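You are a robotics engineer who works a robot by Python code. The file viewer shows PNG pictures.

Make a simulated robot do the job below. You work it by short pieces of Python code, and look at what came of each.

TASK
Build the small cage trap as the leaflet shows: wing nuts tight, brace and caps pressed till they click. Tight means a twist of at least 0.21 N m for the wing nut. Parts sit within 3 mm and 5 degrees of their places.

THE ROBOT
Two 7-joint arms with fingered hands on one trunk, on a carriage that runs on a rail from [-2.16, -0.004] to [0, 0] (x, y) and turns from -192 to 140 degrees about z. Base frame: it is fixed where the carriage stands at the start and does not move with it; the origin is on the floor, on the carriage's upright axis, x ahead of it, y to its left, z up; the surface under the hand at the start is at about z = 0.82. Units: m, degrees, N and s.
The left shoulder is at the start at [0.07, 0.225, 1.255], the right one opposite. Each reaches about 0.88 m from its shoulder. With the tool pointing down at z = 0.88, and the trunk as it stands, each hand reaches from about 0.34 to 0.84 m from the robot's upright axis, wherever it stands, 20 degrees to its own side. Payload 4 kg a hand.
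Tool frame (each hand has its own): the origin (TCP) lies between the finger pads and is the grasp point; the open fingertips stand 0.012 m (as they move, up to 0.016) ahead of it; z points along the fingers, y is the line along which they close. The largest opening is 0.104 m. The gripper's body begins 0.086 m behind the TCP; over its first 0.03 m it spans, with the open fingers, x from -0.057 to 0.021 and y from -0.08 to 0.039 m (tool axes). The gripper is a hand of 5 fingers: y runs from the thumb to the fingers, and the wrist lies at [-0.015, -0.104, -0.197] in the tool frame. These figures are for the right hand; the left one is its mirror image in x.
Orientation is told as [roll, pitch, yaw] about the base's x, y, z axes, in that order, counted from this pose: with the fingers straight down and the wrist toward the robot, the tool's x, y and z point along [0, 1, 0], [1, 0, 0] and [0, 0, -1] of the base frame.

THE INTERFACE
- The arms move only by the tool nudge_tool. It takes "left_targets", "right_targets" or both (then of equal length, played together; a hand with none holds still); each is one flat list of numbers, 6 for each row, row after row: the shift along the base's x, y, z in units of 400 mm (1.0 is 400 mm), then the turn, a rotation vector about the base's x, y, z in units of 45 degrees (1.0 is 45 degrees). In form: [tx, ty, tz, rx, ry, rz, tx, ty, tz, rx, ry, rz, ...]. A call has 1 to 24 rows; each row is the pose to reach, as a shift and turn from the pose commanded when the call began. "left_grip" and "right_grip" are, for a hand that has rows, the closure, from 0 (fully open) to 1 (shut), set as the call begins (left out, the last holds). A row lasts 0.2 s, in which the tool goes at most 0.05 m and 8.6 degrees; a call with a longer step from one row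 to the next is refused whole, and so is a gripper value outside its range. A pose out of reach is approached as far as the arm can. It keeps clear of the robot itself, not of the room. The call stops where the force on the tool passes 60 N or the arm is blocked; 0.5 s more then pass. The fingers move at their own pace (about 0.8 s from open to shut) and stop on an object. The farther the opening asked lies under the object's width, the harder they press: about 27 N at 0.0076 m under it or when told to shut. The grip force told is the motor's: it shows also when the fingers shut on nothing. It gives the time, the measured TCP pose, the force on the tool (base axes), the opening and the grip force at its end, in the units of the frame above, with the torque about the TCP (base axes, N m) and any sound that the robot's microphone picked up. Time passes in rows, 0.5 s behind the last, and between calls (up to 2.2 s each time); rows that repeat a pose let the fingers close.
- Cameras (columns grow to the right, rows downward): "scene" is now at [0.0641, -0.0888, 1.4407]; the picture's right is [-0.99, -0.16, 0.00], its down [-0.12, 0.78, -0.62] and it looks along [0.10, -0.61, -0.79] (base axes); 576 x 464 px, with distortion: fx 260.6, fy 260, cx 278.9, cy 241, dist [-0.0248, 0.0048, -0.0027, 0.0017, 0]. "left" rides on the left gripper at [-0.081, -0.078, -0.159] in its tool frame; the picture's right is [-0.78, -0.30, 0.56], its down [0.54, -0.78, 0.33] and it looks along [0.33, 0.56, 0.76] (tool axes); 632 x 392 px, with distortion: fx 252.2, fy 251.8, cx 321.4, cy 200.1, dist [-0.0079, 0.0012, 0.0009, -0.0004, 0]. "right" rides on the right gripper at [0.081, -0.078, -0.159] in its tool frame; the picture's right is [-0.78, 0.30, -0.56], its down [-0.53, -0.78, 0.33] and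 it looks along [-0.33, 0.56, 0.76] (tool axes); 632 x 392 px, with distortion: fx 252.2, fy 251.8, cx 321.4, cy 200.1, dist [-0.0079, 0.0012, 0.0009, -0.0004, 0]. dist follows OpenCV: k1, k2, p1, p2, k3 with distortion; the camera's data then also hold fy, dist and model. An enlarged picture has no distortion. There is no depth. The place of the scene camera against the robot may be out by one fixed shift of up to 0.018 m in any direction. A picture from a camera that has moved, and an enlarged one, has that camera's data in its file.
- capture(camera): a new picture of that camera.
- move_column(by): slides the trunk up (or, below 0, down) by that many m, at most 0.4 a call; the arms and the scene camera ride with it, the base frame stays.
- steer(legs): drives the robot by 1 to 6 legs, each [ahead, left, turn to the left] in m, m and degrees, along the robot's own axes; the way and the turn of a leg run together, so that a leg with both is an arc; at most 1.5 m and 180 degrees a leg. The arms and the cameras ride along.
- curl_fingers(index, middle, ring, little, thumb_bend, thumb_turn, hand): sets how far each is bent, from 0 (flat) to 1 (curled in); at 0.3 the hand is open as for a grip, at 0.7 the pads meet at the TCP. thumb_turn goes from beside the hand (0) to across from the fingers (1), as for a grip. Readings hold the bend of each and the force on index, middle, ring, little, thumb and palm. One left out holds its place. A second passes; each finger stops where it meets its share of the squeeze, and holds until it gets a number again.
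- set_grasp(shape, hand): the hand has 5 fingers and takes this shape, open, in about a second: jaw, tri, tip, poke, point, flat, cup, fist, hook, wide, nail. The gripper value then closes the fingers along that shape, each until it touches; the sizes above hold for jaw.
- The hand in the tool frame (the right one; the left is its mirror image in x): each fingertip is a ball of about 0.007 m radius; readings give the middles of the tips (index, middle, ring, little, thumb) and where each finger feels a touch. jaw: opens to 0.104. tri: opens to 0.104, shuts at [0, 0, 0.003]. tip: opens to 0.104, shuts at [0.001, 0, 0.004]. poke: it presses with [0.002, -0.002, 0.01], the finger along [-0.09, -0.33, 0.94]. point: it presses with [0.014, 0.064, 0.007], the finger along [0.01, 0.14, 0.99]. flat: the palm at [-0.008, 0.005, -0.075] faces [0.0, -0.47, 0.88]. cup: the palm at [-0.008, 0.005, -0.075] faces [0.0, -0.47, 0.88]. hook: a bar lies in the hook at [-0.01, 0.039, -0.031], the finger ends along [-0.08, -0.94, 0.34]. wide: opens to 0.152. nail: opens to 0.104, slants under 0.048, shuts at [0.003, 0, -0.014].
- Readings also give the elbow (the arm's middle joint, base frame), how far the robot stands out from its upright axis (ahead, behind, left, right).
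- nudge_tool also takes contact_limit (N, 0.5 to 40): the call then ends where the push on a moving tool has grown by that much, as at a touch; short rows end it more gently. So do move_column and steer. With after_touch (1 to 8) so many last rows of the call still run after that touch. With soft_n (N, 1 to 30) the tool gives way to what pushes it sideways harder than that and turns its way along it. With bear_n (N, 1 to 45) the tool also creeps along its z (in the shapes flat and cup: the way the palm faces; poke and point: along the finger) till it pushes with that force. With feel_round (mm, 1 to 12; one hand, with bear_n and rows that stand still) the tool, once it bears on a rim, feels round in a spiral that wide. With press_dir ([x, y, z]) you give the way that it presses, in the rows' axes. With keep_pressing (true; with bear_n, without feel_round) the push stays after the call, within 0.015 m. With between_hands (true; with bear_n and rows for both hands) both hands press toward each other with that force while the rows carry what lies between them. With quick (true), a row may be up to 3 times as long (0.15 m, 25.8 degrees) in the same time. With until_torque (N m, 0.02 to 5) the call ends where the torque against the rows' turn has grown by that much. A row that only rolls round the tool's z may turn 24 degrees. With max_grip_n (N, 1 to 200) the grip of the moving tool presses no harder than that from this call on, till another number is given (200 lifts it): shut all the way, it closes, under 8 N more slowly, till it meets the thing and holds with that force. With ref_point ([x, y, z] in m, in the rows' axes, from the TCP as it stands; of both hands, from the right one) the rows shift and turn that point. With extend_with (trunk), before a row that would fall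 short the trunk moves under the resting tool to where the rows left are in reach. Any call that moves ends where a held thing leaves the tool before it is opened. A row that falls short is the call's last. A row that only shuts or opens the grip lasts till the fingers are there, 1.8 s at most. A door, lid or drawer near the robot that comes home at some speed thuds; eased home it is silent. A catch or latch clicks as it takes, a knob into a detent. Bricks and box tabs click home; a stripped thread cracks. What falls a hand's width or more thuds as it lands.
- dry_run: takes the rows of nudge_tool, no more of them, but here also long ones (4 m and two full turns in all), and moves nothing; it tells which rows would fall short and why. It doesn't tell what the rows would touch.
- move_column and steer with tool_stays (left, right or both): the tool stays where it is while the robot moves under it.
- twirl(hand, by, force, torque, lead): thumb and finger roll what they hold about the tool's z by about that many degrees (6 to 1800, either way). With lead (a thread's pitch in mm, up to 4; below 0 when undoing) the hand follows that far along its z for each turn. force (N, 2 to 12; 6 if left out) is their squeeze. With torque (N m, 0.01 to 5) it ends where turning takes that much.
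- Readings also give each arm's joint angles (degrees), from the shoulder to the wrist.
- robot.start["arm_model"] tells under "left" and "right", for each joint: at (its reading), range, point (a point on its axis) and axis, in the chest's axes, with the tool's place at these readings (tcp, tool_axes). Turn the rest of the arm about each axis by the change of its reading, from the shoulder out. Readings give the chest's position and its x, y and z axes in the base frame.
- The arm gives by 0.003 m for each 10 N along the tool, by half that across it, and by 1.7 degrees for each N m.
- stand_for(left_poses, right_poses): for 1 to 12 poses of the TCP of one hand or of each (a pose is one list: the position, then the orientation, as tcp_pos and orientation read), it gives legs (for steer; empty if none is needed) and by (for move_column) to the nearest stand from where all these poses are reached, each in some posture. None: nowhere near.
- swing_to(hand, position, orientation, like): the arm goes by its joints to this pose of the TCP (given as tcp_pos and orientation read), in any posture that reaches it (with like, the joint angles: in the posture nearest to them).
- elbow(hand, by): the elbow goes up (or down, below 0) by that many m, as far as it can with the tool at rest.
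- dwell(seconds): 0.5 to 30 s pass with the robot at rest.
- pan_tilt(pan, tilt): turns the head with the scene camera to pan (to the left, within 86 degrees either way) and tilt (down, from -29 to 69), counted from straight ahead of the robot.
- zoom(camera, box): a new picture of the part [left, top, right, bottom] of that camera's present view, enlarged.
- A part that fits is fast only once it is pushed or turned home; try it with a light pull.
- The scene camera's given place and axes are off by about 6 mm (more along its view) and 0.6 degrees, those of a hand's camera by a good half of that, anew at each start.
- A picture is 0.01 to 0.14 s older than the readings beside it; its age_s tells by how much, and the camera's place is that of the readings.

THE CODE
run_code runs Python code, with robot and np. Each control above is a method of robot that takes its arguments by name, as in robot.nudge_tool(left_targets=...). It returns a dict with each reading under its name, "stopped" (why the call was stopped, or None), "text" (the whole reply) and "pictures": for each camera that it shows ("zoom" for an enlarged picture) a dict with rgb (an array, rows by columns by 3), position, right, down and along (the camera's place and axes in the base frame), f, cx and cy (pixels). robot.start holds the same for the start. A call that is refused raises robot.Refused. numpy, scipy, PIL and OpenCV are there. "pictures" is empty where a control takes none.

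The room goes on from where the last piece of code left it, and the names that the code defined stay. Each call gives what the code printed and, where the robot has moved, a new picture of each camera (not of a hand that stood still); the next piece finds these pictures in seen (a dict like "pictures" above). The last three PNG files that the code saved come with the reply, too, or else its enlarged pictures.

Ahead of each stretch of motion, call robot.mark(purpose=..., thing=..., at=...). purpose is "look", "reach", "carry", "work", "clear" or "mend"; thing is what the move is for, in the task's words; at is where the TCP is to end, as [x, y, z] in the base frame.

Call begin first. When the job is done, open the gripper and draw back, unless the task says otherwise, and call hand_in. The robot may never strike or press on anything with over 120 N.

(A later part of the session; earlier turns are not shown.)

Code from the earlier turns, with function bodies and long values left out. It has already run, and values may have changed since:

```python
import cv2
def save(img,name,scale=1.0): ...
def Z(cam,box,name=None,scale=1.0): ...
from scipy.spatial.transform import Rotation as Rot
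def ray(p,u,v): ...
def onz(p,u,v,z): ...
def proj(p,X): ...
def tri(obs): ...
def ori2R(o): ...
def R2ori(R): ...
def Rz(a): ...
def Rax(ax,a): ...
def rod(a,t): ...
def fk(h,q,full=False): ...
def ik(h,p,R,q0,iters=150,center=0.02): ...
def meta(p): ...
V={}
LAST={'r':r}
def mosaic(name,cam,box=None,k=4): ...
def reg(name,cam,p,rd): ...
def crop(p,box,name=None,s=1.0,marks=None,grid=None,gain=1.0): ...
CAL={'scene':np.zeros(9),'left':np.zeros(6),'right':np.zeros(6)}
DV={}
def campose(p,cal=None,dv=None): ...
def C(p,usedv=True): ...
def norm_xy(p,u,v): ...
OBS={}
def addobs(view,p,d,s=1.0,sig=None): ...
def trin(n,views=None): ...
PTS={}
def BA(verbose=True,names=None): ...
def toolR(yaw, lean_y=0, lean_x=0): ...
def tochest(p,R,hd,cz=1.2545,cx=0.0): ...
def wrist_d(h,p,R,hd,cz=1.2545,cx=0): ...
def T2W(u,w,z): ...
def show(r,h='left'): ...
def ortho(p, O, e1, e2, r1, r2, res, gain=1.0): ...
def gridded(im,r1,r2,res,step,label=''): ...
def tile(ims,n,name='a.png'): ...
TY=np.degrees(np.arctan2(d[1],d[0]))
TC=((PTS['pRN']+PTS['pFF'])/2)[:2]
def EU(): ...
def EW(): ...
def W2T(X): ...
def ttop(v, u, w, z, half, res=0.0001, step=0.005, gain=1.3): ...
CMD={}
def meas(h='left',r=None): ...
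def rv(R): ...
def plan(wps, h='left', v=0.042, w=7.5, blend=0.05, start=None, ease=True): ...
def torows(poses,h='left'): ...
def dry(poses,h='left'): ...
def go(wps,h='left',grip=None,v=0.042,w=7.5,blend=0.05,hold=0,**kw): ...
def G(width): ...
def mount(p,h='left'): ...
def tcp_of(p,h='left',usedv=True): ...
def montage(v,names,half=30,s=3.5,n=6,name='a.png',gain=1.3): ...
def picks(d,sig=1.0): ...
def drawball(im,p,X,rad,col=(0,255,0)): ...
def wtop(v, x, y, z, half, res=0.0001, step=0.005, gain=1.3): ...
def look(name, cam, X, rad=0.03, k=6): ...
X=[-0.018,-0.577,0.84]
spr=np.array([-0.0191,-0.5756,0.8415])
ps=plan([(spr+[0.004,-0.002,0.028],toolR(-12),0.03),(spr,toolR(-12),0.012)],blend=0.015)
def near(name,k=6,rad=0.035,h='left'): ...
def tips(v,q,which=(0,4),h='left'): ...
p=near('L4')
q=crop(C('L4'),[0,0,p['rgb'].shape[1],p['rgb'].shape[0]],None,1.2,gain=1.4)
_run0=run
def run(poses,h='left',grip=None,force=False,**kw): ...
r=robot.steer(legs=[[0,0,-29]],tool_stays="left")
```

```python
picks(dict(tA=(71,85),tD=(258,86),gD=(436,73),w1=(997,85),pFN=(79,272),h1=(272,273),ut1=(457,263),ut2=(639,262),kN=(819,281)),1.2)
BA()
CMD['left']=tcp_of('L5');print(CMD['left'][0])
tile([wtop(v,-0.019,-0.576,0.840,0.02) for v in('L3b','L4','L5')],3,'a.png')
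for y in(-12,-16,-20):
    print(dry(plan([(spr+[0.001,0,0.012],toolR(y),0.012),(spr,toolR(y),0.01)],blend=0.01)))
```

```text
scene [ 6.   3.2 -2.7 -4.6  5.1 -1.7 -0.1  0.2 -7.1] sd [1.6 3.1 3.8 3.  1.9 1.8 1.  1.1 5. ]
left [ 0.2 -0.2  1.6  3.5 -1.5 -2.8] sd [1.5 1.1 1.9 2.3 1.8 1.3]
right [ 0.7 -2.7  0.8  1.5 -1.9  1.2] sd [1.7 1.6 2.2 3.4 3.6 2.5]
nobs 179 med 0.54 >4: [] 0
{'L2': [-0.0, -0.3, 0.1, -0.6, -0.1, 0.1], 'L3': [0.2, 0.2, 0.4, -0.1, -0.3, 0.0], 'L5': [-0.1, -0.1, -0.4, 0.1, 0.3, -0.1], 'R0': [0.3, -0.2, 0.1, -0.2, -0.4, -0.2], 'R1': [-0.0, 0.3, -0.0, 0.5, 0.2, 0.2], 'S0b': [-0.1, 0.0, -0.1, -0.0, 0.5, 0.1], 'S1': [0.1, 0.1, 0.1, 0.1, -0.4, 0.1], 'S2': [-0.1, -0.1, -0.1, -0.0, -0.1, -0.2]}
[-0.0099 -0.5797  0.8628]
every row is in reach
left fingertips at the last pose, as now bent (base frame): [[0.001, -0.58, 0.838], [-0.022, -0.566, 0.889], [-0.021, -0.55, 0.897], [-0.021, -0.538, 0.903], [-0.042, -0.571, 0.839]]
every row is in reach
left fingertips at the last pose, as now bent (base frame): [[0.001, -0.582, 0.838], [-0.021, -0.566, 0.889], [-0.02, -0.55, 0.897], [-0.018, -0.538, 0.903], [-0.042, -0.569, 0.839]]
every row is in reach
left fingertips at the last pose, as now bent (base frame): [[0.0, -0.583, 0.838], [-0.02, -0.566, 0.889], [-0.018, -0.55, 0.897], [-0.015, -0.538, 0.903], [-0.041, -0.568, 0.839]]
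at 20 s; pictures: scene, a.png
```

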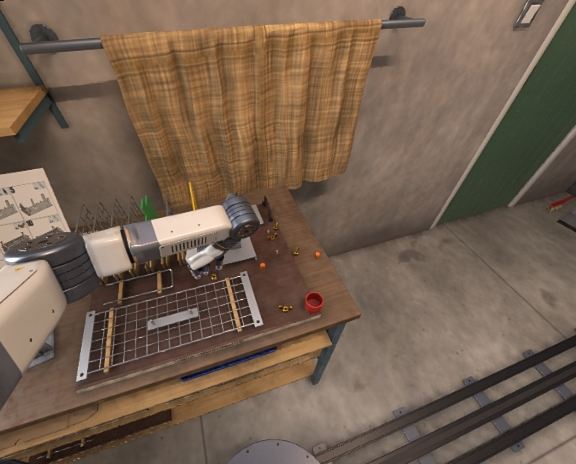

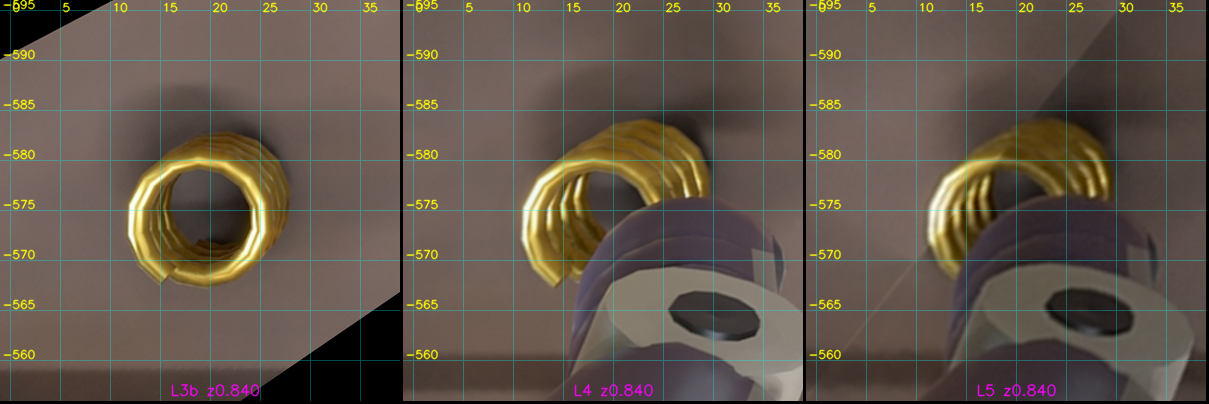

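```python
spr=np.array([-0.0182,-0.574,0.8415])
r=go([(spr+[0.001,0,0.012],toolR(-15),0.012),(spr,toolR(-15),0.008)],blend=0.008)
def still(n=1,h='left',grip=None,**kw): return run([CMD[h]]*n,h,grip,**kw)
r=still(1,grip=1.0,max_grip_n=7)
print(r['left_fingertips'])
def handpic(name,k=6,rad=0.035,s=1.2,X=None,fn='a.png',which=(0,4)):
    p=look(name,'left',CMD['left'][0] if X is None else X,rad,k)
    q=crop(C(name),[0,0,p['rgb'].shape[1],p['rgb'].shape[0]],None,s,gain=1.4);tips(name,q,which);save(q['rgb'],fn);print(name,tcp_of(name)[0]);return q
handpic('L6');
```

```text
t 21.0 stop: None | p [-0.0185, -0.5725, 0.8397] o [-0.1, -0.1, -14.8] F [-1.0, -0.1, 0.8] T [0.01, -0.02, -0.01] w 0.029 gf 0.0 ff [0.9, 0.1, 0.0, 0.1, 0.2, 0.1] q [61.1, 24.4, -84.0, 80.3, 48.4, -113.1, 152.6] cz 1.2565 | left joints allow a turn about the tool's z of: [140.0, -20.0]
   meas-cmd mm [-0.3  1.5 -1.8] deg [-0.12 -0.07  0.2 ]
t 22.8 stop: None | p [-0.0186, -0.5734, 0.842] o [-0.2, -0.1, -14.8] F [-0.7, 0.2, 0.9] T [-0.02, 0.0, -0.03] w 0.0101 gf 7.1 ff [7.2, 0.1, 0.0, 0.1, 6.6, 0.0] q [61.1, 24.4, -84.0, 80.2, 48.4, -113.0, 152.5] cz 1.2564 | left joints allow a turn about the tool's z of: [140.0, -20.0]
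   meas-cmd mm [-0.4  0.6  0.5] deg [-0.22 -0.05  0.2 ]
[[-0.0017, 0.0106, 0.0036], [0.0084, -0.0038, -0.0523], [0.0254, -0.007, -0.0602], [0.0358, -0.0073, -0.0657], [0.0004, -0.0126, 0.003]]
L6 [-0.018  -0.5741  0.8408]
at 23 s; pictures: scene, left, a.png
```

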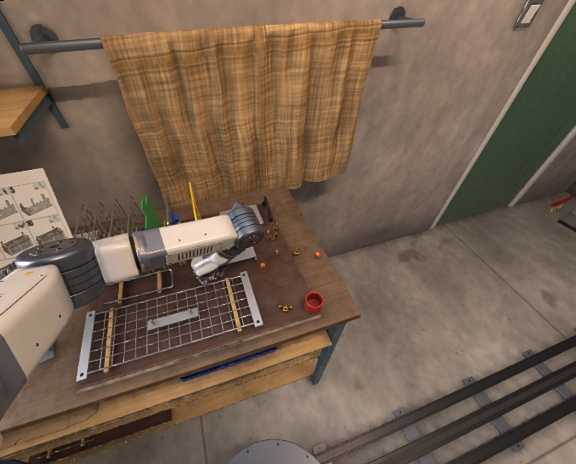

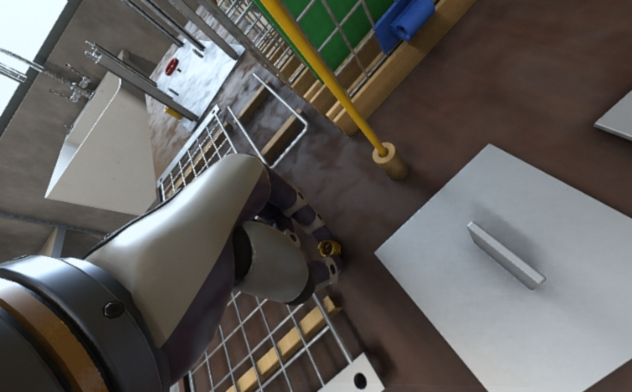

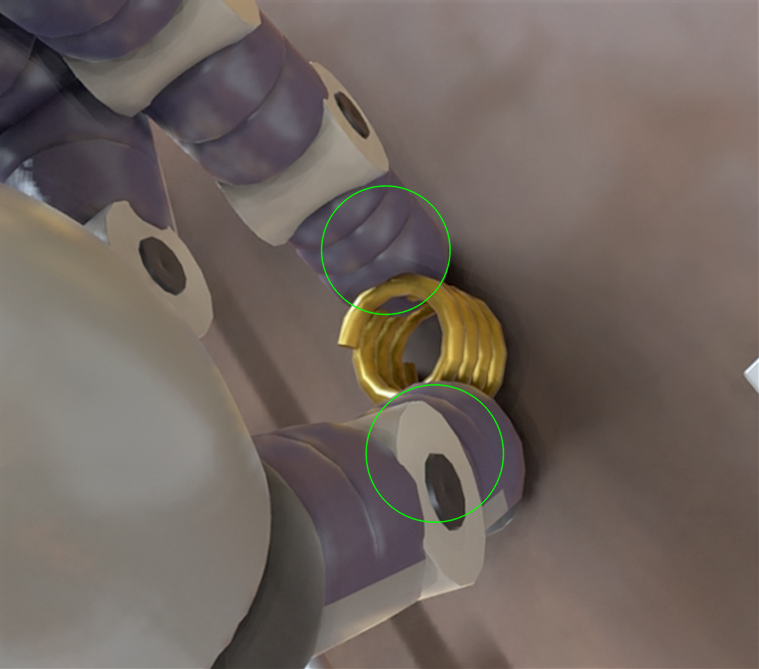

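```python
BOX={}
def wbox(n,x,y,z):BOX[n]=(np.array([np.mean(x),np.mean(y),np.mean(z)]),np.abs([x[1]-x[0],y[1]-y[0],z[1]-z[0]])/2,np.eye(3))
def tbox(n,u,w,z):BOX[n]=(T2W(np.mean(u),np.mean(w),np.mean(z)),np.abs([u[1]-u[0],w[1]-w[0],z[1]-z[0]])/2,Rz(TY))
wbox('table',(-0.357,0.93),(-0.93,-0.345),(0.78,0.82));wbox('tray',(-0.253,0.30),(-0.85,-0.375),(0.82,0.828))
wbox('shelf',(0.30,1.4),(-1.05,-0.81),(1.16,1.20));wbox('wall',(-1,1.5),(-1.1,-0.96),(0,2))
for s,sn in((1,'N'),(-1,'F')):
    tbox('postM'+sn,(-0.014,0.014),(s*0.066,s*0.078),(0.82,0.974))
    tbox('postR'+sn,(0.181,0.225),(s*0.062,s*0.078),(0.82,0.974));tbox('postF'+sn,(-0.217,-0.181),(s*0.062,s*0.078),(0.82,0.974))
    tbox('studR'+sn,(0.192,0.198),(s*0.069,s*0.075),(0.97,0.99));tbox('studF'+sn,(-0.198,-0.192),(s*0.069,s*0.075),(0.97,0.99))
for i,x in enumerate((0.281,0.238,0.195,0.152)):wbox('pan%d'%i,(x-0.004,x+0.004),(-0.83,-0.648),(0.83,0.98))
wbox('door',(0.107,0.114),(-0.806,-0.667),(0.83,0.98));wbox('doortab',(0.107,0.114),(-0.756,-0.715),(0.98,1.004))
wbox('rear',(0.056,0.068),(-0.806,-0.667),(0.83,0.98));wbox('brace',(-0.016,-0.006),(-0.826,-0.648),(0.83,0.988))
wbox('roof',(-0.11,0.30),(-0.558,-0.394),(0.828,0.849));wbox('handle',(-0.244,-0.233),(-0.82,-0.76),(0.828,0.885))
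# leaflet: leaning board, foot at y=-0.70, top at about y=-0.78
_Rl=Rax([1,0,0],15);BOX['leaflet']=(np.array([0.54,-0.742,0.97]),np.array([0.225,0.004,0.16]),_Rl)
HS=np.array([[0,.010,.003,.008],[0,.02,-.012,.009],[-.005,.033,-.035,.011],[-.008,.028,-.058,.011],[-.01,.022,-.078,.013],
[.011,.012,-.022,.009],[.028,.01,-.026,.009],[.011,.033,-.035,.011],[.028,.031,-.038,.011],[.045,.026,-.045,.011],
[0,-.012,.003,.008],[0,-.025,-.018,.011],[-.003,-.037,-.045,.013],[-.004,-.035,-.078,.02]]+[[x,y,z,.02] for x in(-.003,.018,.038) for y,z in((.018,-.085),(-.005,-.10),(-.03,-.115))]+
[[.015,-.05,-.125,.036],[.015,-.071,-.153,.038],[.015,-.104,-.197,.05],[-.085,-.085,-.168,.022],[-.05,-.08,-.16,.012]])
HN=['itip','idip','ipip','ipp','imcp','mdip','rdip','mpip','rpip','lpip','ttip','tip_','tmcp','tbase']+['palm']*9+['fl1','fl2','wrist','cam','brk']
def sdist(P,rad,skip=()):
    out=[]
    for n,(c,hs,R) in BOX.items():
        if n in skip:continue
        q=np.abs((P-c)@R)-hs;d=np.linalg.norm(np.maximum(q,0),axis=1)+np.minimum(q.max(1),0)-rad;i=d.argmin();out.append((d[i],n,i))
    return sorted(out)
def check(poses,extra=None,skip=(),top=4,arm=True,hs=None):
    r=LAST['r'];q=np.array(r['left_joint angles']);Q=np.array(r['chest axes']).T;c=np.array(r['chest position']);best={};worst=0;qs=[]
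    H=HS if hs is None else hs;N=list(HN)
    if extra is not None:H=np.vstack([H,extra]);N+=['part']*len(extra)
    dense=[];prev=CMD['left']
    for p,R in poses:
        for t in(0.33,0.67,1):dense.append((prev[0]+(p-prev[0])*t,Rot.from_rotvec(rv(R@prev[1].T)*t).as_matrix()@prev[1],t==1))
        prev=(p,R)
    for k,(p,R,full) in enumerate(dense):
        P=p+H[:,:3]@R.T;rad=H[:,3];NN=N
        if arm and full:
            q,ep,er=ik('left',Q.T@(p-c),Q.T@R,q,iters=40,center=0.004);worst=max(worst,ep);qs.append(q)
            J=fk('left',q,True)[2]@Q.T+c;F=np.array([J[3]+(J[5]-J[3])*t for t in np.linspace(0,.9,7)]);P=np.vstack([P,F]);rad=np.r_[rad,np.linspace(.06,.042,7)];NN=N+['forearm']*7
        for d,n,i in sdist(P,rad,skip)[:6]:
            if n not in best or d<best[n][0]:best[n]=(round(d*1000),NN[i],k//3)
    print('clear mm:',sorted([(v[0],n,v[1],v[2]) for n,v in best.items()])[:top],'| rows',len(poses),('ik err %.4f q_end %s'%(worst,np.round(qs[-1]))) if arm else '')
def sdist(P,rad,skip=()):
    out=[]
    for n,(c,hs,R) in BOX.items():
        if n in skip:continue
        q=np.abs((P-c)@R)-hs;d=np.linalg.norm(np.maximum(q,0),axis=1)+np.minimum(q.max(1),0)-rad;i=d.argmin();out.append((d[i]*1000,n,i))
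    return sorted(out)
def check(poses,extra=None,skip=(),top=4,arm=True,hs=None):
    r=LAST['r'];q=np.array(r['left_joint angles']);Q=np.array(r['chest axes']).T;c=np.array(r['chest position']);best={};worst=0;qs=[]
    H=HS if hs is None else hs;N=list(HN)
    if extra is not None:H=np.vstack([H,extra]);N+=['part']*len(extra)
    dense=[];prev=poses[0]
    for p,R in poses:
        for t in(0.33,0.67,1):dense.append((prev[0]+(p-prev[0])*t,Rot.from_rotvec(rv(R@prev[1].T)*t).as_matrix()@prev[1],t==1))
        prev=(p,R)
    for k,(p,R,full) in enumerate(dense):
        P=p+H[:,:3]@R.T;rad=H[:,3];NN=N
        if arm and full:
            q,ep,er=ik('left',Q.T@(p-c),Q.T@R,q,iters=40,center=0.004);worst=max(worst,ep);qs.append(q)
            J=fk('left',q,True)[2]@Q.T+c;F=np.array([J[3]+(J[5]-J[3])*t for t in np.linspace(0,.9,7)]);P=np.vstack([P,F]);rad=np.r_[rad,np.linspace(.06,.042,7)];NN=N+['forearm']*7
        for d,n,i in sdist(P,rad,skip)[:6]:
            if n not in best or d<best[n][0]:best[n]=(round(d,1),NN[i],k//3)
    print('clear mm:',[(float(a),b,c_,d_) for a,b,c_,d_ in sorted([(v[0],n,v[1],v[2]) for n,v in best.items()])[:top]],'| rows',len(poses),('ik err %.4f q_end %s'%(worst,np.round(qs[-1]))) if arm else '')
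pegT=T2W(0.060,0,0.836)
for y in(-100,-90,-80,-70,-60,-20,0):
    print(y,end=' ');check([(pegT+[0,0,dz],toolR(y)) for dz in(0.05,0.02,0)],skip=('table',),top=3)
s1=C('S1');print([tri([(s1,411*2,53*2)]*1+[(C('S0'),101,93)])], tri([(s1,779*2,97*2),(C('R0'),450.5,230)]))
```

```text
-100 clear mm: [(22.3, 'postMN', 'cam', 2), (36.2, 'postMF', 'ipip', 0), (41.2, 'postRN', 'wrist', 2)] | rows 3 ik err 0.0000 q_end [  36.   92. -113.   48.   37.   42.   74.]
-90 clear mm: [(15.6, 'postMN', 'cam', 2), (37.8, 'postMF', 'ipip', 0), (54.9, 'postRN', 'fl2', 2)] | rows 3 ik err 0.0000 q_end [  37.   95. -111.   55.   38.   32.   77.]
-80 clear mm: [(10.3, 'postMN', 'brk', 2), (40.9, 'postMF', 'ipip', 0), (66.8, 'postRN', 'fl2', 2)] | rows 3 ik err 0.0000 q_end [  37.   97. -109.   62.   41.   21.   80.]
-70 clear mm: [(10.0, 'postMN', 'brk', 2), (45.0, 'postMF', 'imcp', 0), (71.7, 'postRN', 'palm', 2)] | rows 3 ik err 0.0000 q_end [  37.   99. -107.   67.   47.   12.   81.]
-60 clear mm: [(3.0, 'postMN', 'fl2', 2), (47.3, 'postMF', 'imcp', 0), (75.9, 'postRF', 'lpip', 2)] | rows 3 ik err 0.0000 q_end [  46.  100. -111.   71.   49.    1.   83.]
-20 clear mm: [(-16.2, 'postMN', 'fl2', 2), (43.2, 'postMF', 'cam', 2), (73.0, 'postRN', 'lpip', 0)] | rows 3 ik err 0.0000 q_end [  44.   98. -100.   76.   55.  -34.  109.]
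0 clear mm: [(1.6, 'postMN', 'fl2', 2), (18.2, 'postMF', 'cam', 2), (78.4, 'postRN', 'lpip', 2)] | rows 3 ik err 0.0000 q_end [ 45.  94. -97.  72.  64. -49. 116.]
[(array([ 0.7471, -0.8548,  1.0779]), [0.0013, 0.0013])] (array([ 0.3211, -0.839 ,  1.0897]), [0.0024, 0.0024])
at 23 s; pictures: none, as the robot has not moved
```

```python
BOX['leaflet']=(np.array([0.54,-0.775,0.953]),np.array([0.225,0.004,0.152]),Rax([1,0,0],28.5))
CMD['left']=tcp_of('L6');p0=CMD['left'][0]
ps=plan([(p0+[0,0,0.06],None,0.03),([0.30,-0.54,1.04],toolR(-60)),(pegT+[-0.01,0,0.20],toolR(-90)),(pegT+[0,0,0.028],toolR(-90),0.035)],v=0.048,blend=0.07)
check(ps,skip=('tray','table','roof'))
robot.mark(purpose="carry",thing="spring",at=pegT.tolist())
r=run(ps)
mosaic('L7','left',[150,0,632,392],4)
print(tcp_of('L7')[0])
crop(C('L7'),[0,0,1950,1580],'a.png',0.65,gain=1.3);
```

```text
clear mm: [(35.7, 'postMF', 'ipip', 19), (36.5, 'postMN', 'tbase', 20), (44.3, 'studFN', 'ttip', 12), (46.3, 'brace', 'imcp', 1)] | rows 23 ik err 0.0000 q_end [ 121.  118. -132.   59.  112.  -41.  -47.]
t 27.8 stop: None | p [0.6627, -0.5103, 0.8649] o [0.0, 0.0, -90.6] F [0.4, 0.1, 0.0] T [0.01, 0.0, -0.01] w 0.0101 gf 7.1 ff [6.1, 0.0, 0.1, 0.1, 6.1, 0.0] q [122.9, 119.5, -131.0, 59.9, 108.8, -42.6, -45.8] cz 1.2568 | left joints allow a turn about the tool's z of: [30.0, -10.0]
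   meas-cmd mm [-2.4 -1.4  0.9] deg [ 0.   0.  -0.6]
[ 0.664  -0.5097  0.8651]
at 28 s; pictures: scene, left, a.png
```

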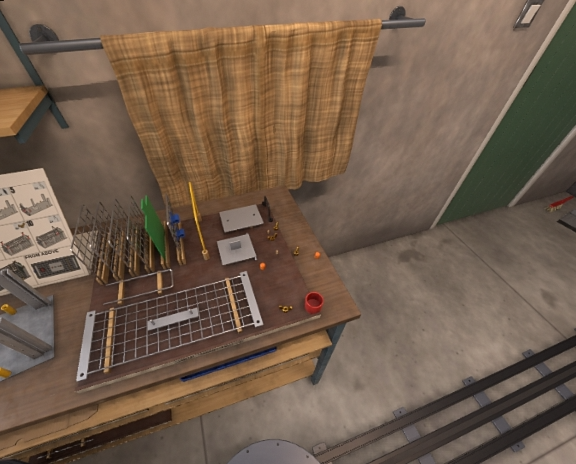

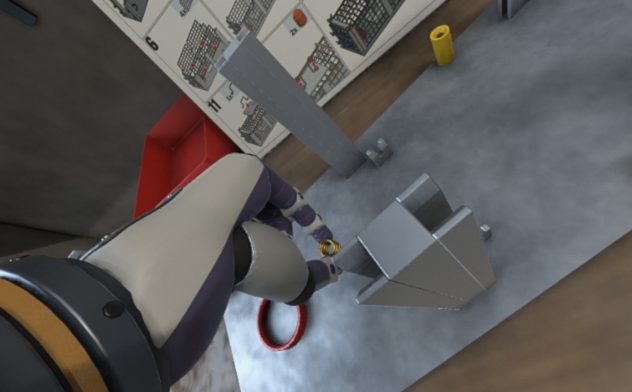

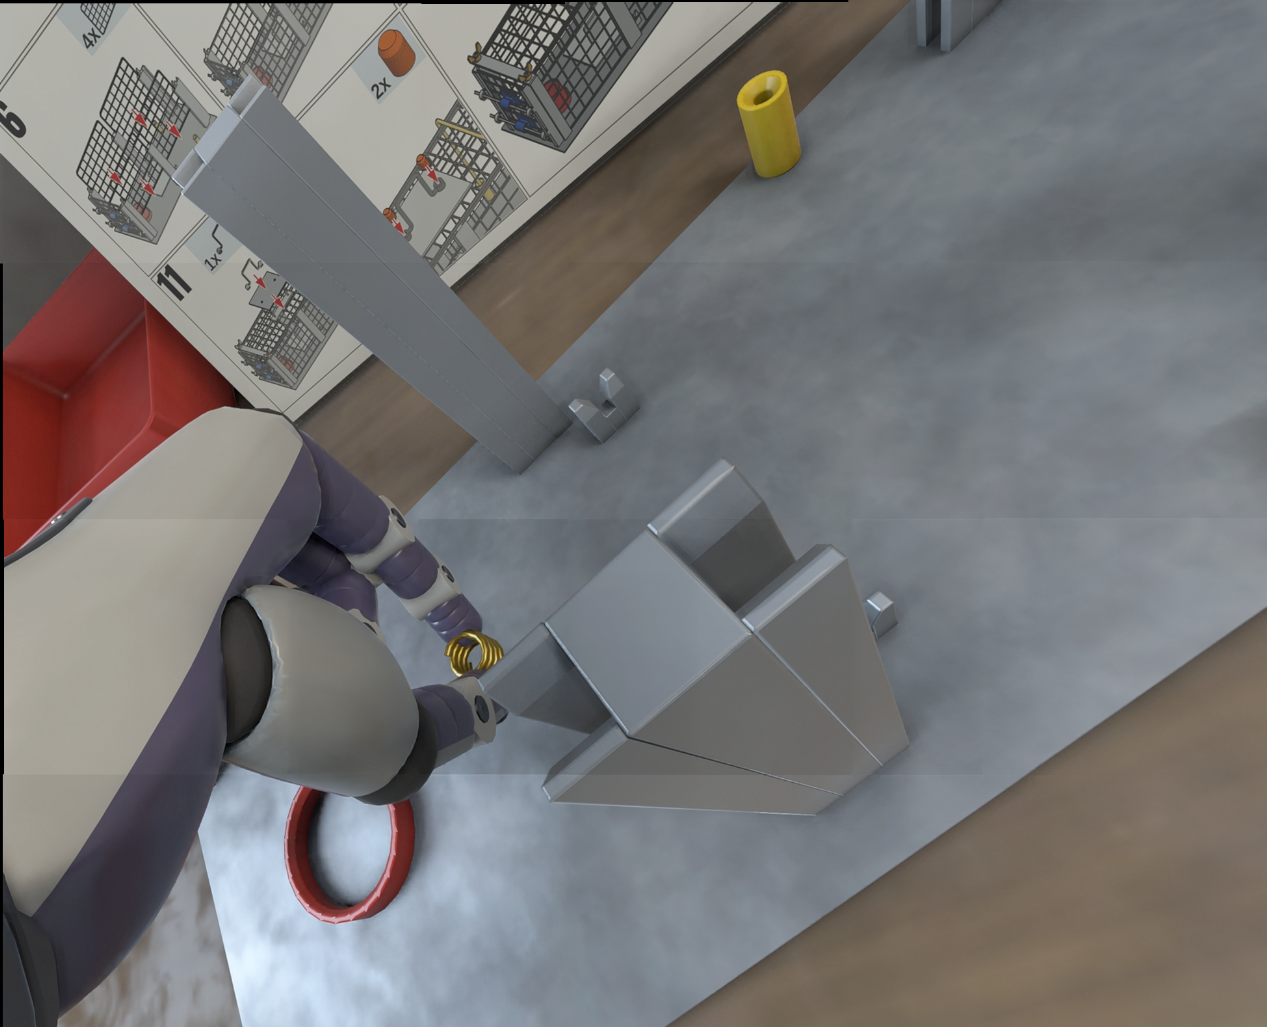

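```python
PL={}
def hp(im,s1=1.0,s2=9):
    g=np.log(im.astype(np.float32).mean(2)+8);return cv2.GaussianBlur(g,(0,0),s1)-cv2.GaussianBlur(g,(0,0),s2)
def defplane(n,O,e1,e2,r1,r2,res,ref,patch,step,mask=None):
    PL[n]=dict(O=np.array(O),e1=np.array(e1),e2=np.array(e2),r1=r1,r2=r2,res=res,ref=ref,patch=patch,step=step,mask=mask)
    d=PL[n];d['refcam']=C(ref);im=ortho(d['refcam'],O,e1,e2,r1,r2,res);d['im']=im;d['h']=hp(im);d['ok']=im.sum(2)>0
def match(v,n,search=0.006,thr=0.8,sig=0.0002,maxn=60):
    d=PL[n];p=C(v);im=ortho(p,d['O'],d['e1'],d['e2'],d['r1'],d['r2'],d['res']);h=hp(im);ok=im.sum(2)>0
    a=int(d['patch']/d['res']/2);s=int(search/d['res']);st=int(d['step']/d['res']);out=[]
    for y in range(a+1,h.shape[0]-a-1,st):
        for x in range(a+1,h.shape[1]-a-1,st):
            x0,x1,y0,y1=max(0,x-a-s),min(h.shape[1],x+a+s+1),max(0,y-a-s),min(h.shape[0],y+a+s+1)
            if not ok[y0:y1,x0:x1].all() or not d['ok'][y-a:y+a+1,x-a:x+a+1].all():continue
            A,B=d['r1'][0]+x*d['res'],d['r2'][0]+y*d['res']
            if d['mask'] and not d['mask'](A,B):continue
            c=cv2.matchTemplate(h[y0:y1,x0:x1],d['h'][y-a:y+a+1,x-a:x+a+1],cv2.TM_CCOEFF_NORMED)
            j,i=np.unravel_index(c.argmax(),c.shape)
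            if c[j,i]<thr or i<2 or j<2 or i>c.shape[1]-3 or j>c.shape[0]-3:continue
            g=np.array([c[j,i+1]-c[j,i-1],c[j+1,i]-c[j-1,i]])/2;xy=(c[j+1,i+1]+c[j-1,i-1]-c[j+1,i-1]-c[j-1,i+1])/4
            Hs=np.array([[c[j,i+1]+c[j,i-1]-2*c[j,i],xy],[xy,c[j+1,i]+c[j-1,i]-2*c[j,i]]]);ev=np.linalg.eigvalsh(-Hs)
            if ev[0]<0.2*ev[1] or ev[0]<=0:continue
            o=-np.linalg.solve(Hs,g);dx=(x0+i+o[0]+a-x)*d['res'];dy=(y0+j+o[1]+a-y)*d['res'];out.append((c[j,i],x,y,A,B,dx,dy))
    if not out:print(v,n,'no match');return
    out=np.array(out);md=np.median(out[:,5:],0);out=out[np.linalg.norm(out[:,5:]-md,axis=1)<max(0.0025,search/3)]
    if len(out)>maxn:out=out[np.argsort((out[:,1]*7919+out[:,2]*104729)%1009)[:maxn]]
    for _,x,y,A,B,dx,dy in out:
        k='%s_%d_%d'%(n,x,y)
        for vn,pp,X in((d['ref'],d['refcam'],d['O']+A*d['e1']+B*d['e2']),(v,p,d['O']+(A+dx)*d['e1']+(B+dy)*d['e2'])):
            Y=X-pp['position'];z=Y@pp['along'];OBS.setdefault(k,{})[vn]=(Y@pp['right']/z,Y@pp['down']/z,max(sig/z,0.4/pp['f']))
    print(v,n,len(out),'shift mm',np.round(md*1000,2),'sd',np.round(out[:,5:].std(0)*1000,2))
defplane('pl',T2W(0,0,0.823),-EU(),EW(),(-0.218,0.218),(-0.091,0.091),0.0004,'L1',0.024,0.014)
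for v in('L7','S1','S2','S0b'):match(v,'pl',thr=0.7)
BR=PTS['lfBR'];TR=np.array([0.3211,-0.839,1.0897]);up=(TR-BR)/np.linalg.norm(TR-BR)
defplane('lf',BR,[-1,0,0],-up,(-0.44,0),(-0.30,0),0.0004,'L1',0.018,0.016)
for v in('L7','S1','S2'):match(v,'lf',search=0.012,thr=0.75)
tile([cv2.resize(PL['lf']['im'],None,fx=.55,fy=.55),cv2.resize(ortho(C('L7'),BR,[-1,0,0],-up,(-0.44,0),(-0.30,0),0.0004),None,fx=.55,fy=.55)],2,'a.png')
tile([ttop(v,0,0.072,0.973,0.018) for v in('L1','S1','L7')]+[ttop(v,0,-0.072,0.973,0.018) for v in('L1','S1','L7')],3,'b.png')
```

```text
L7 pl 60 shift mm [-1.27  0.04] sd [0.31 0.19]
S1 pl 60 shift mm [ 0.03 -0.08] sd [0.35 0.21]
S2 pl 60 shift mm [ 0.06 -0.3 ] sd [0.28 0.26]
S0b pl 60 shift mm [-0.18 -0.07] sd [0.21 0.27]
L7 lf 40 shift mm [-0.67 -0.1 ] sd [0.51 0.92]
S1 lf 60 shift mm [1.44 0.94] sd [0.82 0.48]
S2 lf 60 shift mm [1.68 0.8 ] sd [0.89 0.5 ]
at 28 s; pictures: a.png, b.png
```

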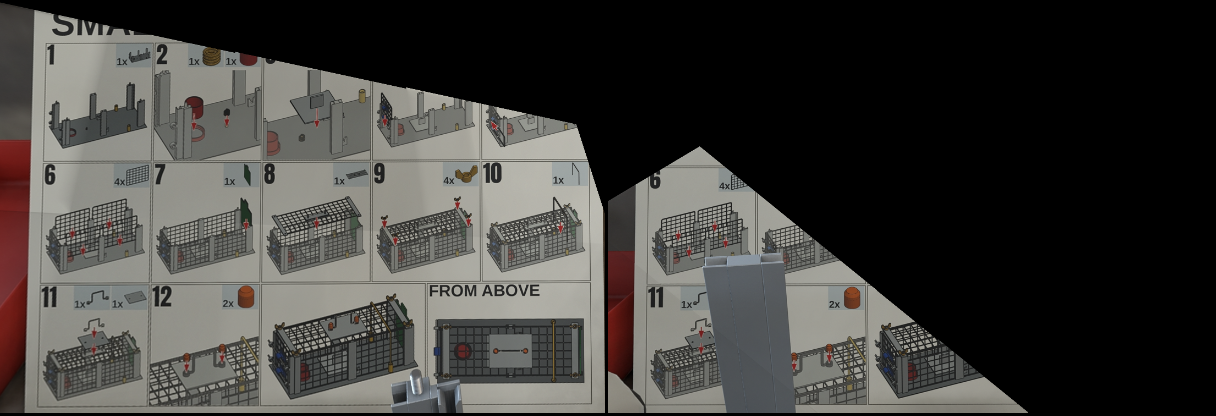

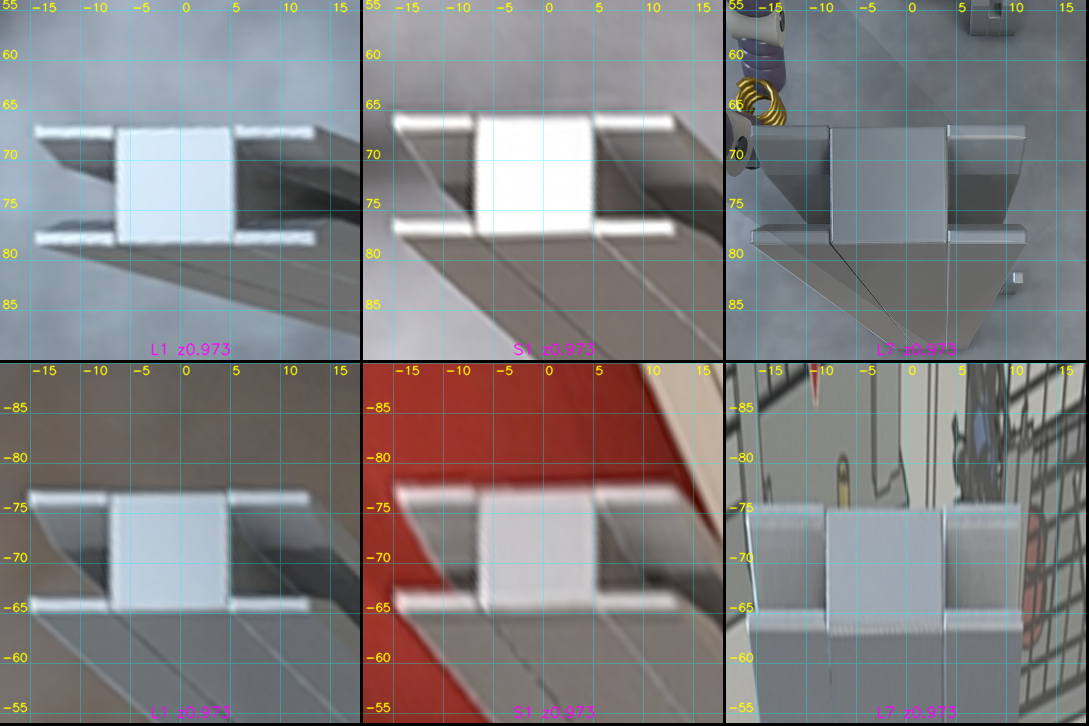

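```python
def addX(v,k,X,sig=0.0002):
    pp=C(v);Y=np.array(X)-pp['position'];z=Y@pp['along'];OBS.setdefault(k,{})[v]=(Y@pp['right']/z,Y@pp['down']/z,max(sig/z,0.5/pp['f']))
def addcore(v,nm,a0,a1,w0,w1,z=0.973):
    for i,a in enumerate((a0,a1)):
        for j,w in enumerate((w0,w1)):addX(v,'%s%d%d'%(nm,i,j),T2W(-a/1000,w/1000,z))
addcore('L1','cMN',-6.4,5.4,66.75,78.3);addcore('S1','cMN',-6.7,5.1,65.6,77.4);addcore('L7','cMN',-7.6,4.1,66.8,78.3)
addcore('L1','cMF',-7.0,4.8,-77.1,-65.4);addcore('S1','cMF',-6.4,5.3,-77.5,-65.6);addcore('L7','cMF',-7.9,3.8,-75.5,-63.6)
BA()
pl=np.array([PTS[k] for k in PTS if k.startswith('pl_')]);print('plate z',np.median(pl[:,2]),np.linalg.lstsq(np.c_[pl[:,:2]-TC,np.ones(len(pl))],pl[:,2],rcond=None)[0])
for nm in('cMN','cMF'):print(nm,np.mean([W2T(PTS[k]) for k in PTS if k.startswith(nm)],0))
for n in['pFN','pFF','pRN','sFN','sFF','sRN','sRF','kN','kF']:print(n,W2T(PTS[n]))
```

```text
scene [ 6.2  4.9 -4.9 -0.4  5.  -2.2 -0.   0.3 -9.3] sd [1.3 2.9 3.5 1.3 1.2 1.1 0.8 0.7 4.7]
left [ 0.1 -0.6  1.6  3.2 -1.2 -2.7] sd [1.3 0.9 1.8 1.1 0.9 1.1]
right [ 0.7 -2.5  0.8  2.7 -1.1  0.7] sd [1.7 1.6 2.  3.3 3.4 2.3]
nobs 817 med 0.3 >4: [('pl_66_241', 'L1', np.float64(4.4))] 1
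{'L3': [0.2, 0.2, 0.3, -0.3, -0.1, 0.1], 'L5': [-0.3, -0.2, -0.4, -0.1, 0.5, -0.1], 'L7': [-0.2, -0.0, 0.1, 0.4, 0.3, 0.4], 'R0': [0.3, -0.2, 0.1, -0.2, -0.4, -0.2], 'R1': [-0.0, 0.4, -0.0, 0.5, 0.1, 0.2], 'S0b': [-0.2, 0.0, -0.0, 0.2, 0.5, -0.3], 'S1': [0.4, 0.0, 0.2, 0.2, -0.1, 0.0], 'S2': [-0.3, 0.0, -0.2, -0.4, -0.3, 0.2]}
plate z 0.8225993229982591 [-0.0018 -0.0017  0.8224]
cMN [0.0014 0.072  0.9726]
cMF [ 0.0018 -0.0721  0.9725]
pFN [-0.2208  0.0937  0.8218]
pFF [-0.2195 -0.0951  0.8221]
pRN [0.2255 0.0936 0.8189]
sFN [-0.1939  0.0722  0.9869]
sFF [-0.1933 -0.0718  0.987 ]
sRN [0.1967 0.0723 0.9868]
sRF [ 0.1961 -0.0712  0.9866]
kN [-0.1294  0.0865  0.8521]
kF [-0.1289 -0.0859  0.8512]
at 28 s; pictures: none, as the robot has not moved
```

```python
TC=T2W(0.0016,0,0)[:2];print(TC,TY)
t7=tcp_of('L7')[0];print(W2T(t7))
tile([ttop('L1',0.06,0,0.8226,0.015),ttop('L1',0.06,0,0.8346,0.015),ttop('L7',0.06,0,t7[2]-0.001,0.015),wtop('L6',-0.018,-0.574,0.840,0.015),
ttop('L1',0.145,0,0.8326,0.03,0.0002),ttop('L7',0.145,0,0.8326,0.03,0.0002),ttop('L1',-0.025,-0.052,0.843,0.015),ttop('L7',-0.025,-0.052,0.843,0.015)],4,'a.png')
print(tcp_of('L6')[0])
```

```text
[ 0.6079 -0.521 ] 11.88372755685791
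[ 0.057  -0.0004  0.8651]
[-0.018  -0.5741  0.8408]
at 28 s; pictures: a.png
```

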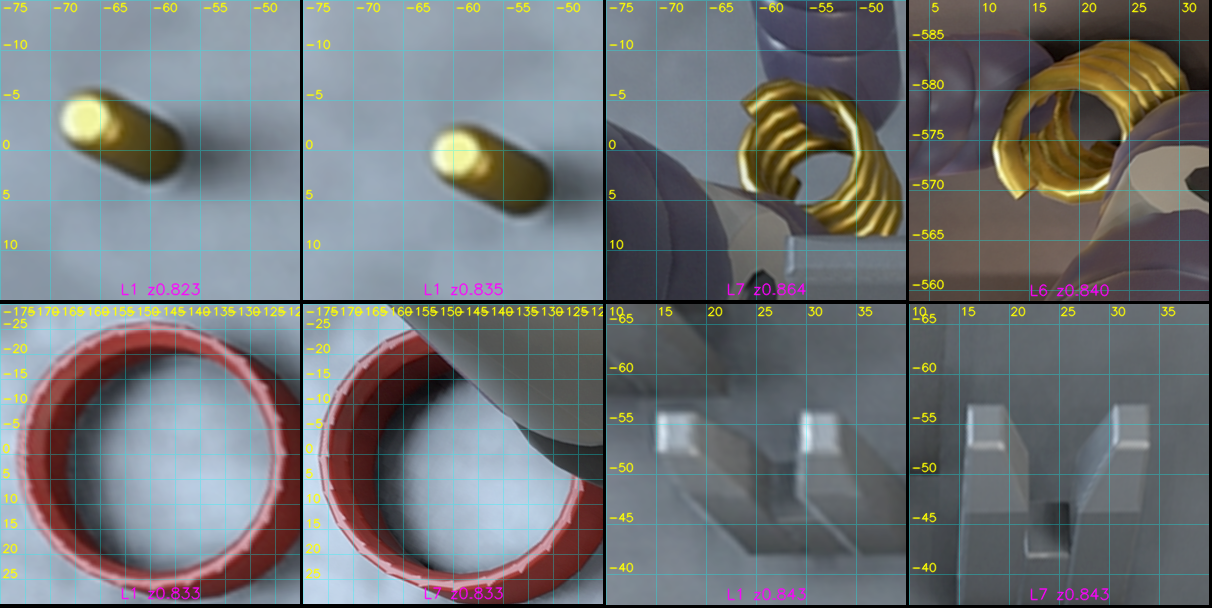

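```python
CMD['left']=tcp_of('L7')
tg=T2W(0.0609,0.0002,0.835)
r=go([(tg+[0,0,0.02],toolR(-90),0.005),(tg,toolR(-90),0.005)],blend=0.004,contact_limit=3.5)
q=handpic('L8',rad=0.04)
print(W2T(tcp_of('L8')[0]))
```

```text
t 29.7 stop: None | p [0.6676, -0.5077, 0.836] o [0.1, -0.1, -89.9] F [0.7, -0.6, 3.1] T [0.0, -0.01, 0.0] w 0.0101 gf 6.8 ff [8.2, 0.0, 0.1, 0.0, 6.5, 0.1] q [129.7, 119.9, -137.3, 55.1, 109.8, -41.6, -49.8] cz 1.2568 | left joints allow a turn about the tool's z of: [30.0, -10.0]
   meas-cmd mm [0.1 0.5 1. ] deg [-0.1 -0.1  0.1]
L8 [ 0.6671 -0.5077  0.8363]
[0.0607 0.0008 0.8363]
at 30 s; pictures: scene, left, a.png
```

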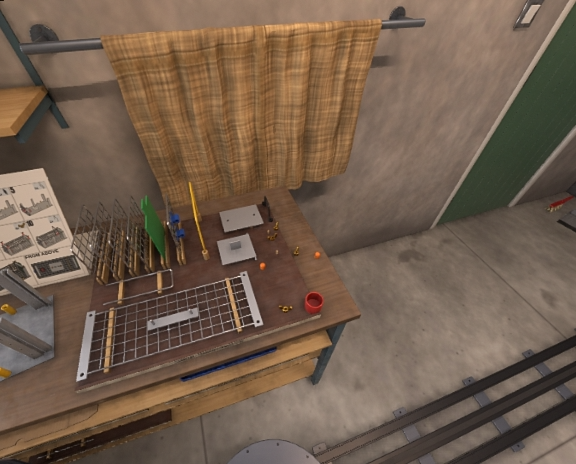

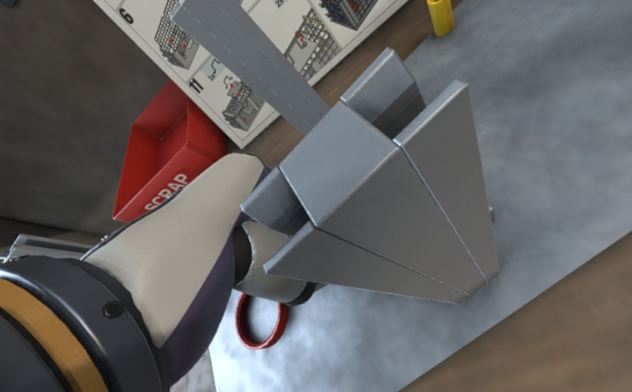

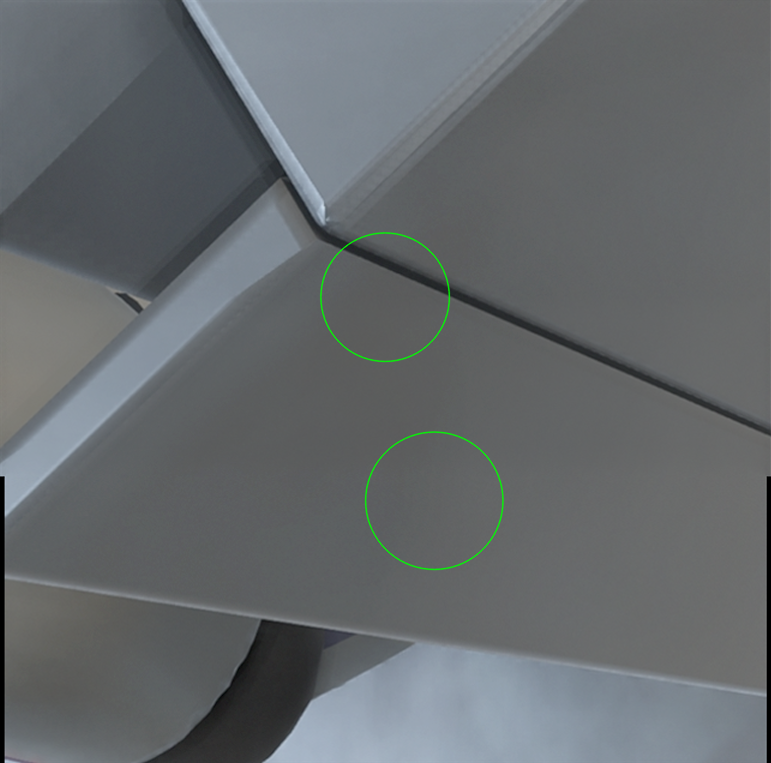

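```python
mosaic('S4','scene',[75,190,360,390],6)
montage('S4',['h1','h2','h3','h4','g1','g2','gB','tA','tD','tC','cap1','cap2','hn','n1','n2','n3','rs2','ut1','ut2','w1','dr','drn','tcor','pFF'],n=8,half=22,name='a.png')
def circ(im,p,c,rad,col=(0,255,0),ax=None):
    a=np.linspace(0,2*np.pi,64);e1,e2=(np.array([1,0,0]),np.array([0,1,0])) if ax is None else ax
    uv=proj(p,np.array(c)+rad*(np.cos(a)[:,None]*e1+np.sin(a)[:,None]*e2));cv2.polylines(im,[np.round(uv*16).astype(np.int32)],True,col,1,cv2.LINE_AA,4)
def around(v,X,rad,px=420,gain=1.3):
    p=C(v);u,w_=proj(p,X)[0];rr=rad*p['f']/((np.array(X)-p['position'])@p['along']);return crop(p,[u-rr,w_-rr,u+rr,w_+rr],None,px/2/rr,gain=gain)
def cupfit(c,rad,z0,z1):
    ims=[]
    for v in('S2','S4','R2'):
        q=around(v,[c[0],c[1],0.845],0.05);circ(q['rgb'],q,[*c,z0],rad);circ(q['rgb'],q,[*c,z1],rad);ims.append(q['rgb'])
    tile(ims,3,'b.png')
cupfit((-0.243,-0.405),0.022,0.828,0.866)
```

```text
at 30 s; pictures: a.png, b.png
```

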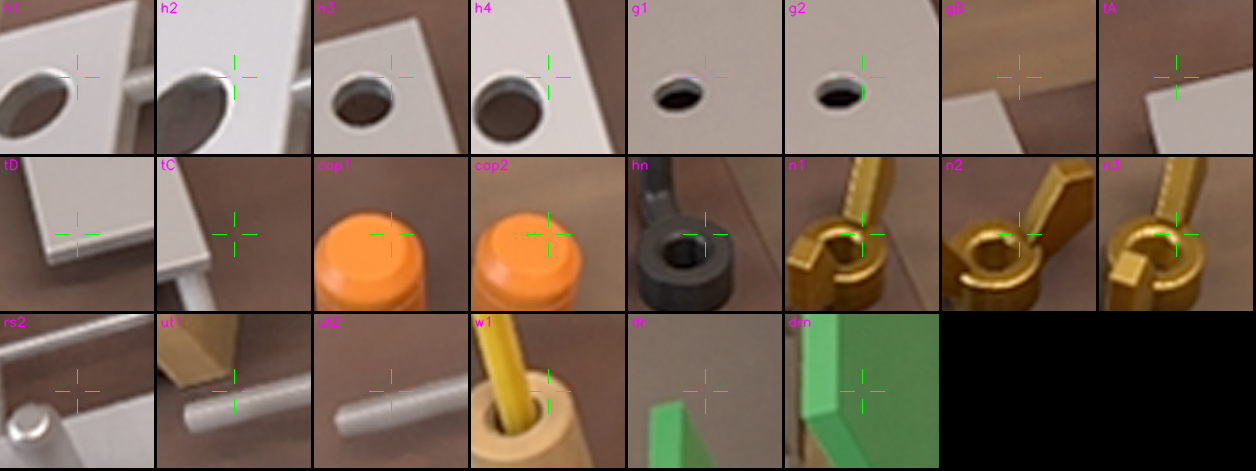

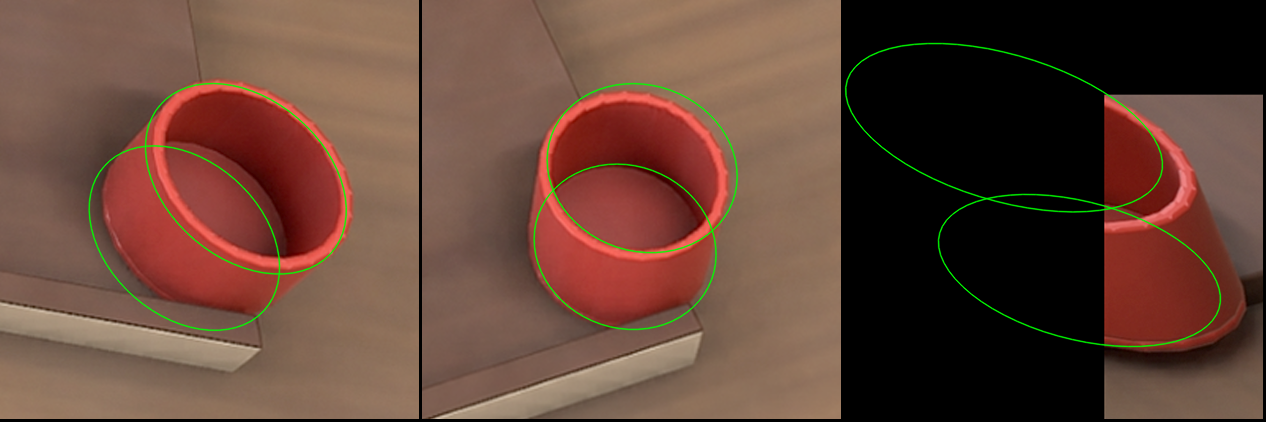

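```python
picks(dict(h1=(32,103),h3=(362,100),h4=(508,108),g1=(679,94),g2=(839,92),gB=(996,90),tA=(1145,96),tD=(47,249),tC=(208,262),cap1=(370,245),cap2=(527,246),hn=(684,248),n1=(840,248),n2=(993,252),n3=(1156,252),rs2=(31,420),ut1=(187,418),ut2=(338,424),w1=(515,414),dr=(672,403),drn=(818,414)),1.5)
e=BA();print((e**2).sum())
def campose(p,cal=None,dv=None):
    c=CAL[p['cam']] if cal is None else cal
    R=np.array([p['right'],p['down'],p['along']],float).T
    U,_,Wt=np.linalg.svd(R);R=U@Wt
    t=np.array(p['position'],float)+R@c[:3]
    if p['cam']=='scene': t=t+c[6:9]
    R=R@Rot.from_rotvec(c[3:6]).as_matrix()
    d=DV.get(p['name']) if dv is None else dv
    if d is not None:
        t=t+d[:3];R=Rot.from_rotvec(d[3:]).as_matrix()@R
    return t,R
e=BA();print((e**2).sum())
def fittrap():
    global TC,TY
    mn=np.mean([PTS[k] for k in PTS if k.startswith('cMN')],0);mf=np.mean([PTS[k] for k in PTS if k.startswith('cMF')],0)
    TC=((mn+mf)/2)[:2];pl=np.array([PTS[k] for k in PTS if k.startswith('pl_')]);print(TC,'post z',mn[2],mf[2],'plate z',np.median(pl[:,2]))
fittrap()
cupfit((-0.246,-0.407),0.022,0.828,0.863)
```

```text
scene [  6.2   4.5  -4.7   0.2   6.3  -1.5   1.2   0.6 -10.1] sd [1.2 2.9 3.5 1.2 1.1 1.  0.7 0.6 4.7]
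left [-0.1 -1.1  2.2  3.6 -1.  -2.1] sd [1.3 0.9 1.8 1.  0.9 1. ]
right [ 0.9 -2.6  1.5  3.  -1.4  1.4] sd [1.7 1.5 2.  3.2 3.3 2.3]
nobs 838 med 0.3 >4: [('pl_66_241', 'L1', np.float64(4.4))] 1
{'L5': [-0.3, -0.3, -0.4, -0.1, 0.4, -0.1], 'L7': [-0.2, -0.1, 0.2, 0.3, 0.4, 0.3], 'R0': [0.3, -0.4, 0.0, -0.4, -0.4, -0.3], 'R1': [0.1, 0.5, 0.0, 0.6, -0.0, 0.3], 'S0b': [-0.1, -0.0, 0.0, 0.1, 0.2, -0.2], 'S1': [0.3, 0.2, 0.3, 0.8, -0.4, 0.5], 'S2': [0.2, 0.7, -0.1, 0.3, -0.7, 0.9], 'S4': [-0.8, -0.5, -0.2, -0.5, 1.4, -1.2]}
301.6447599334815
scene [ 0.6  1.2  3.1 -0.2  4.7 -2.3 -7.3  7.  -6.1] sd [1.7 3.  3.6 1.2 1.1 1.1 1.9 2.  4.6]
left [ 0.2 -0.5  1.6  3.3 -1.3 -2.9] sd [1.3 0.9 1.8 1.1 0.9 1. ]
right [ 0.7 -2.3  0.8  2.9 -1.1  0.5] sd [1.7 1.5 2.  3.2 3.3 2.3]
nobs 838 med 0.3 >4: [('pl_66_241', 'L1', np.float64(4.3))] 1
{'L5': [-0.2, -0.1, -0.5, -0.1, 0.5, -0.1], 'L7': [-0.2, -0.0, 0.0, 0.4, 0.2, 0.4], 'R0': [0.4, -0.2, 0.1, -0.2, -0.5, -0.2], 'R1': [-0.1, 0.3, -0.0, 0.5, 0.2, 0.2], 'S0b': [-0.1, 0.1, 0.1, 0.1, 0.2, -0.1], 'S1': [0.2, -0.1, 0.3, 0.2, 0.0, -0.1], 'S2': [-0.0, 0.1, -0.2, -0.4, -0.2, 0.3], 'S4': [-0.0, -0.0, -0.2, 0.2, 0.0, -0.1]}
297.75124807263177
[ 0.6079 -0.5209] post z 0.9723561335147995 0.9723326823303395 plate z 0.8223936520942391
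at 30 s; pictures: b.png
```

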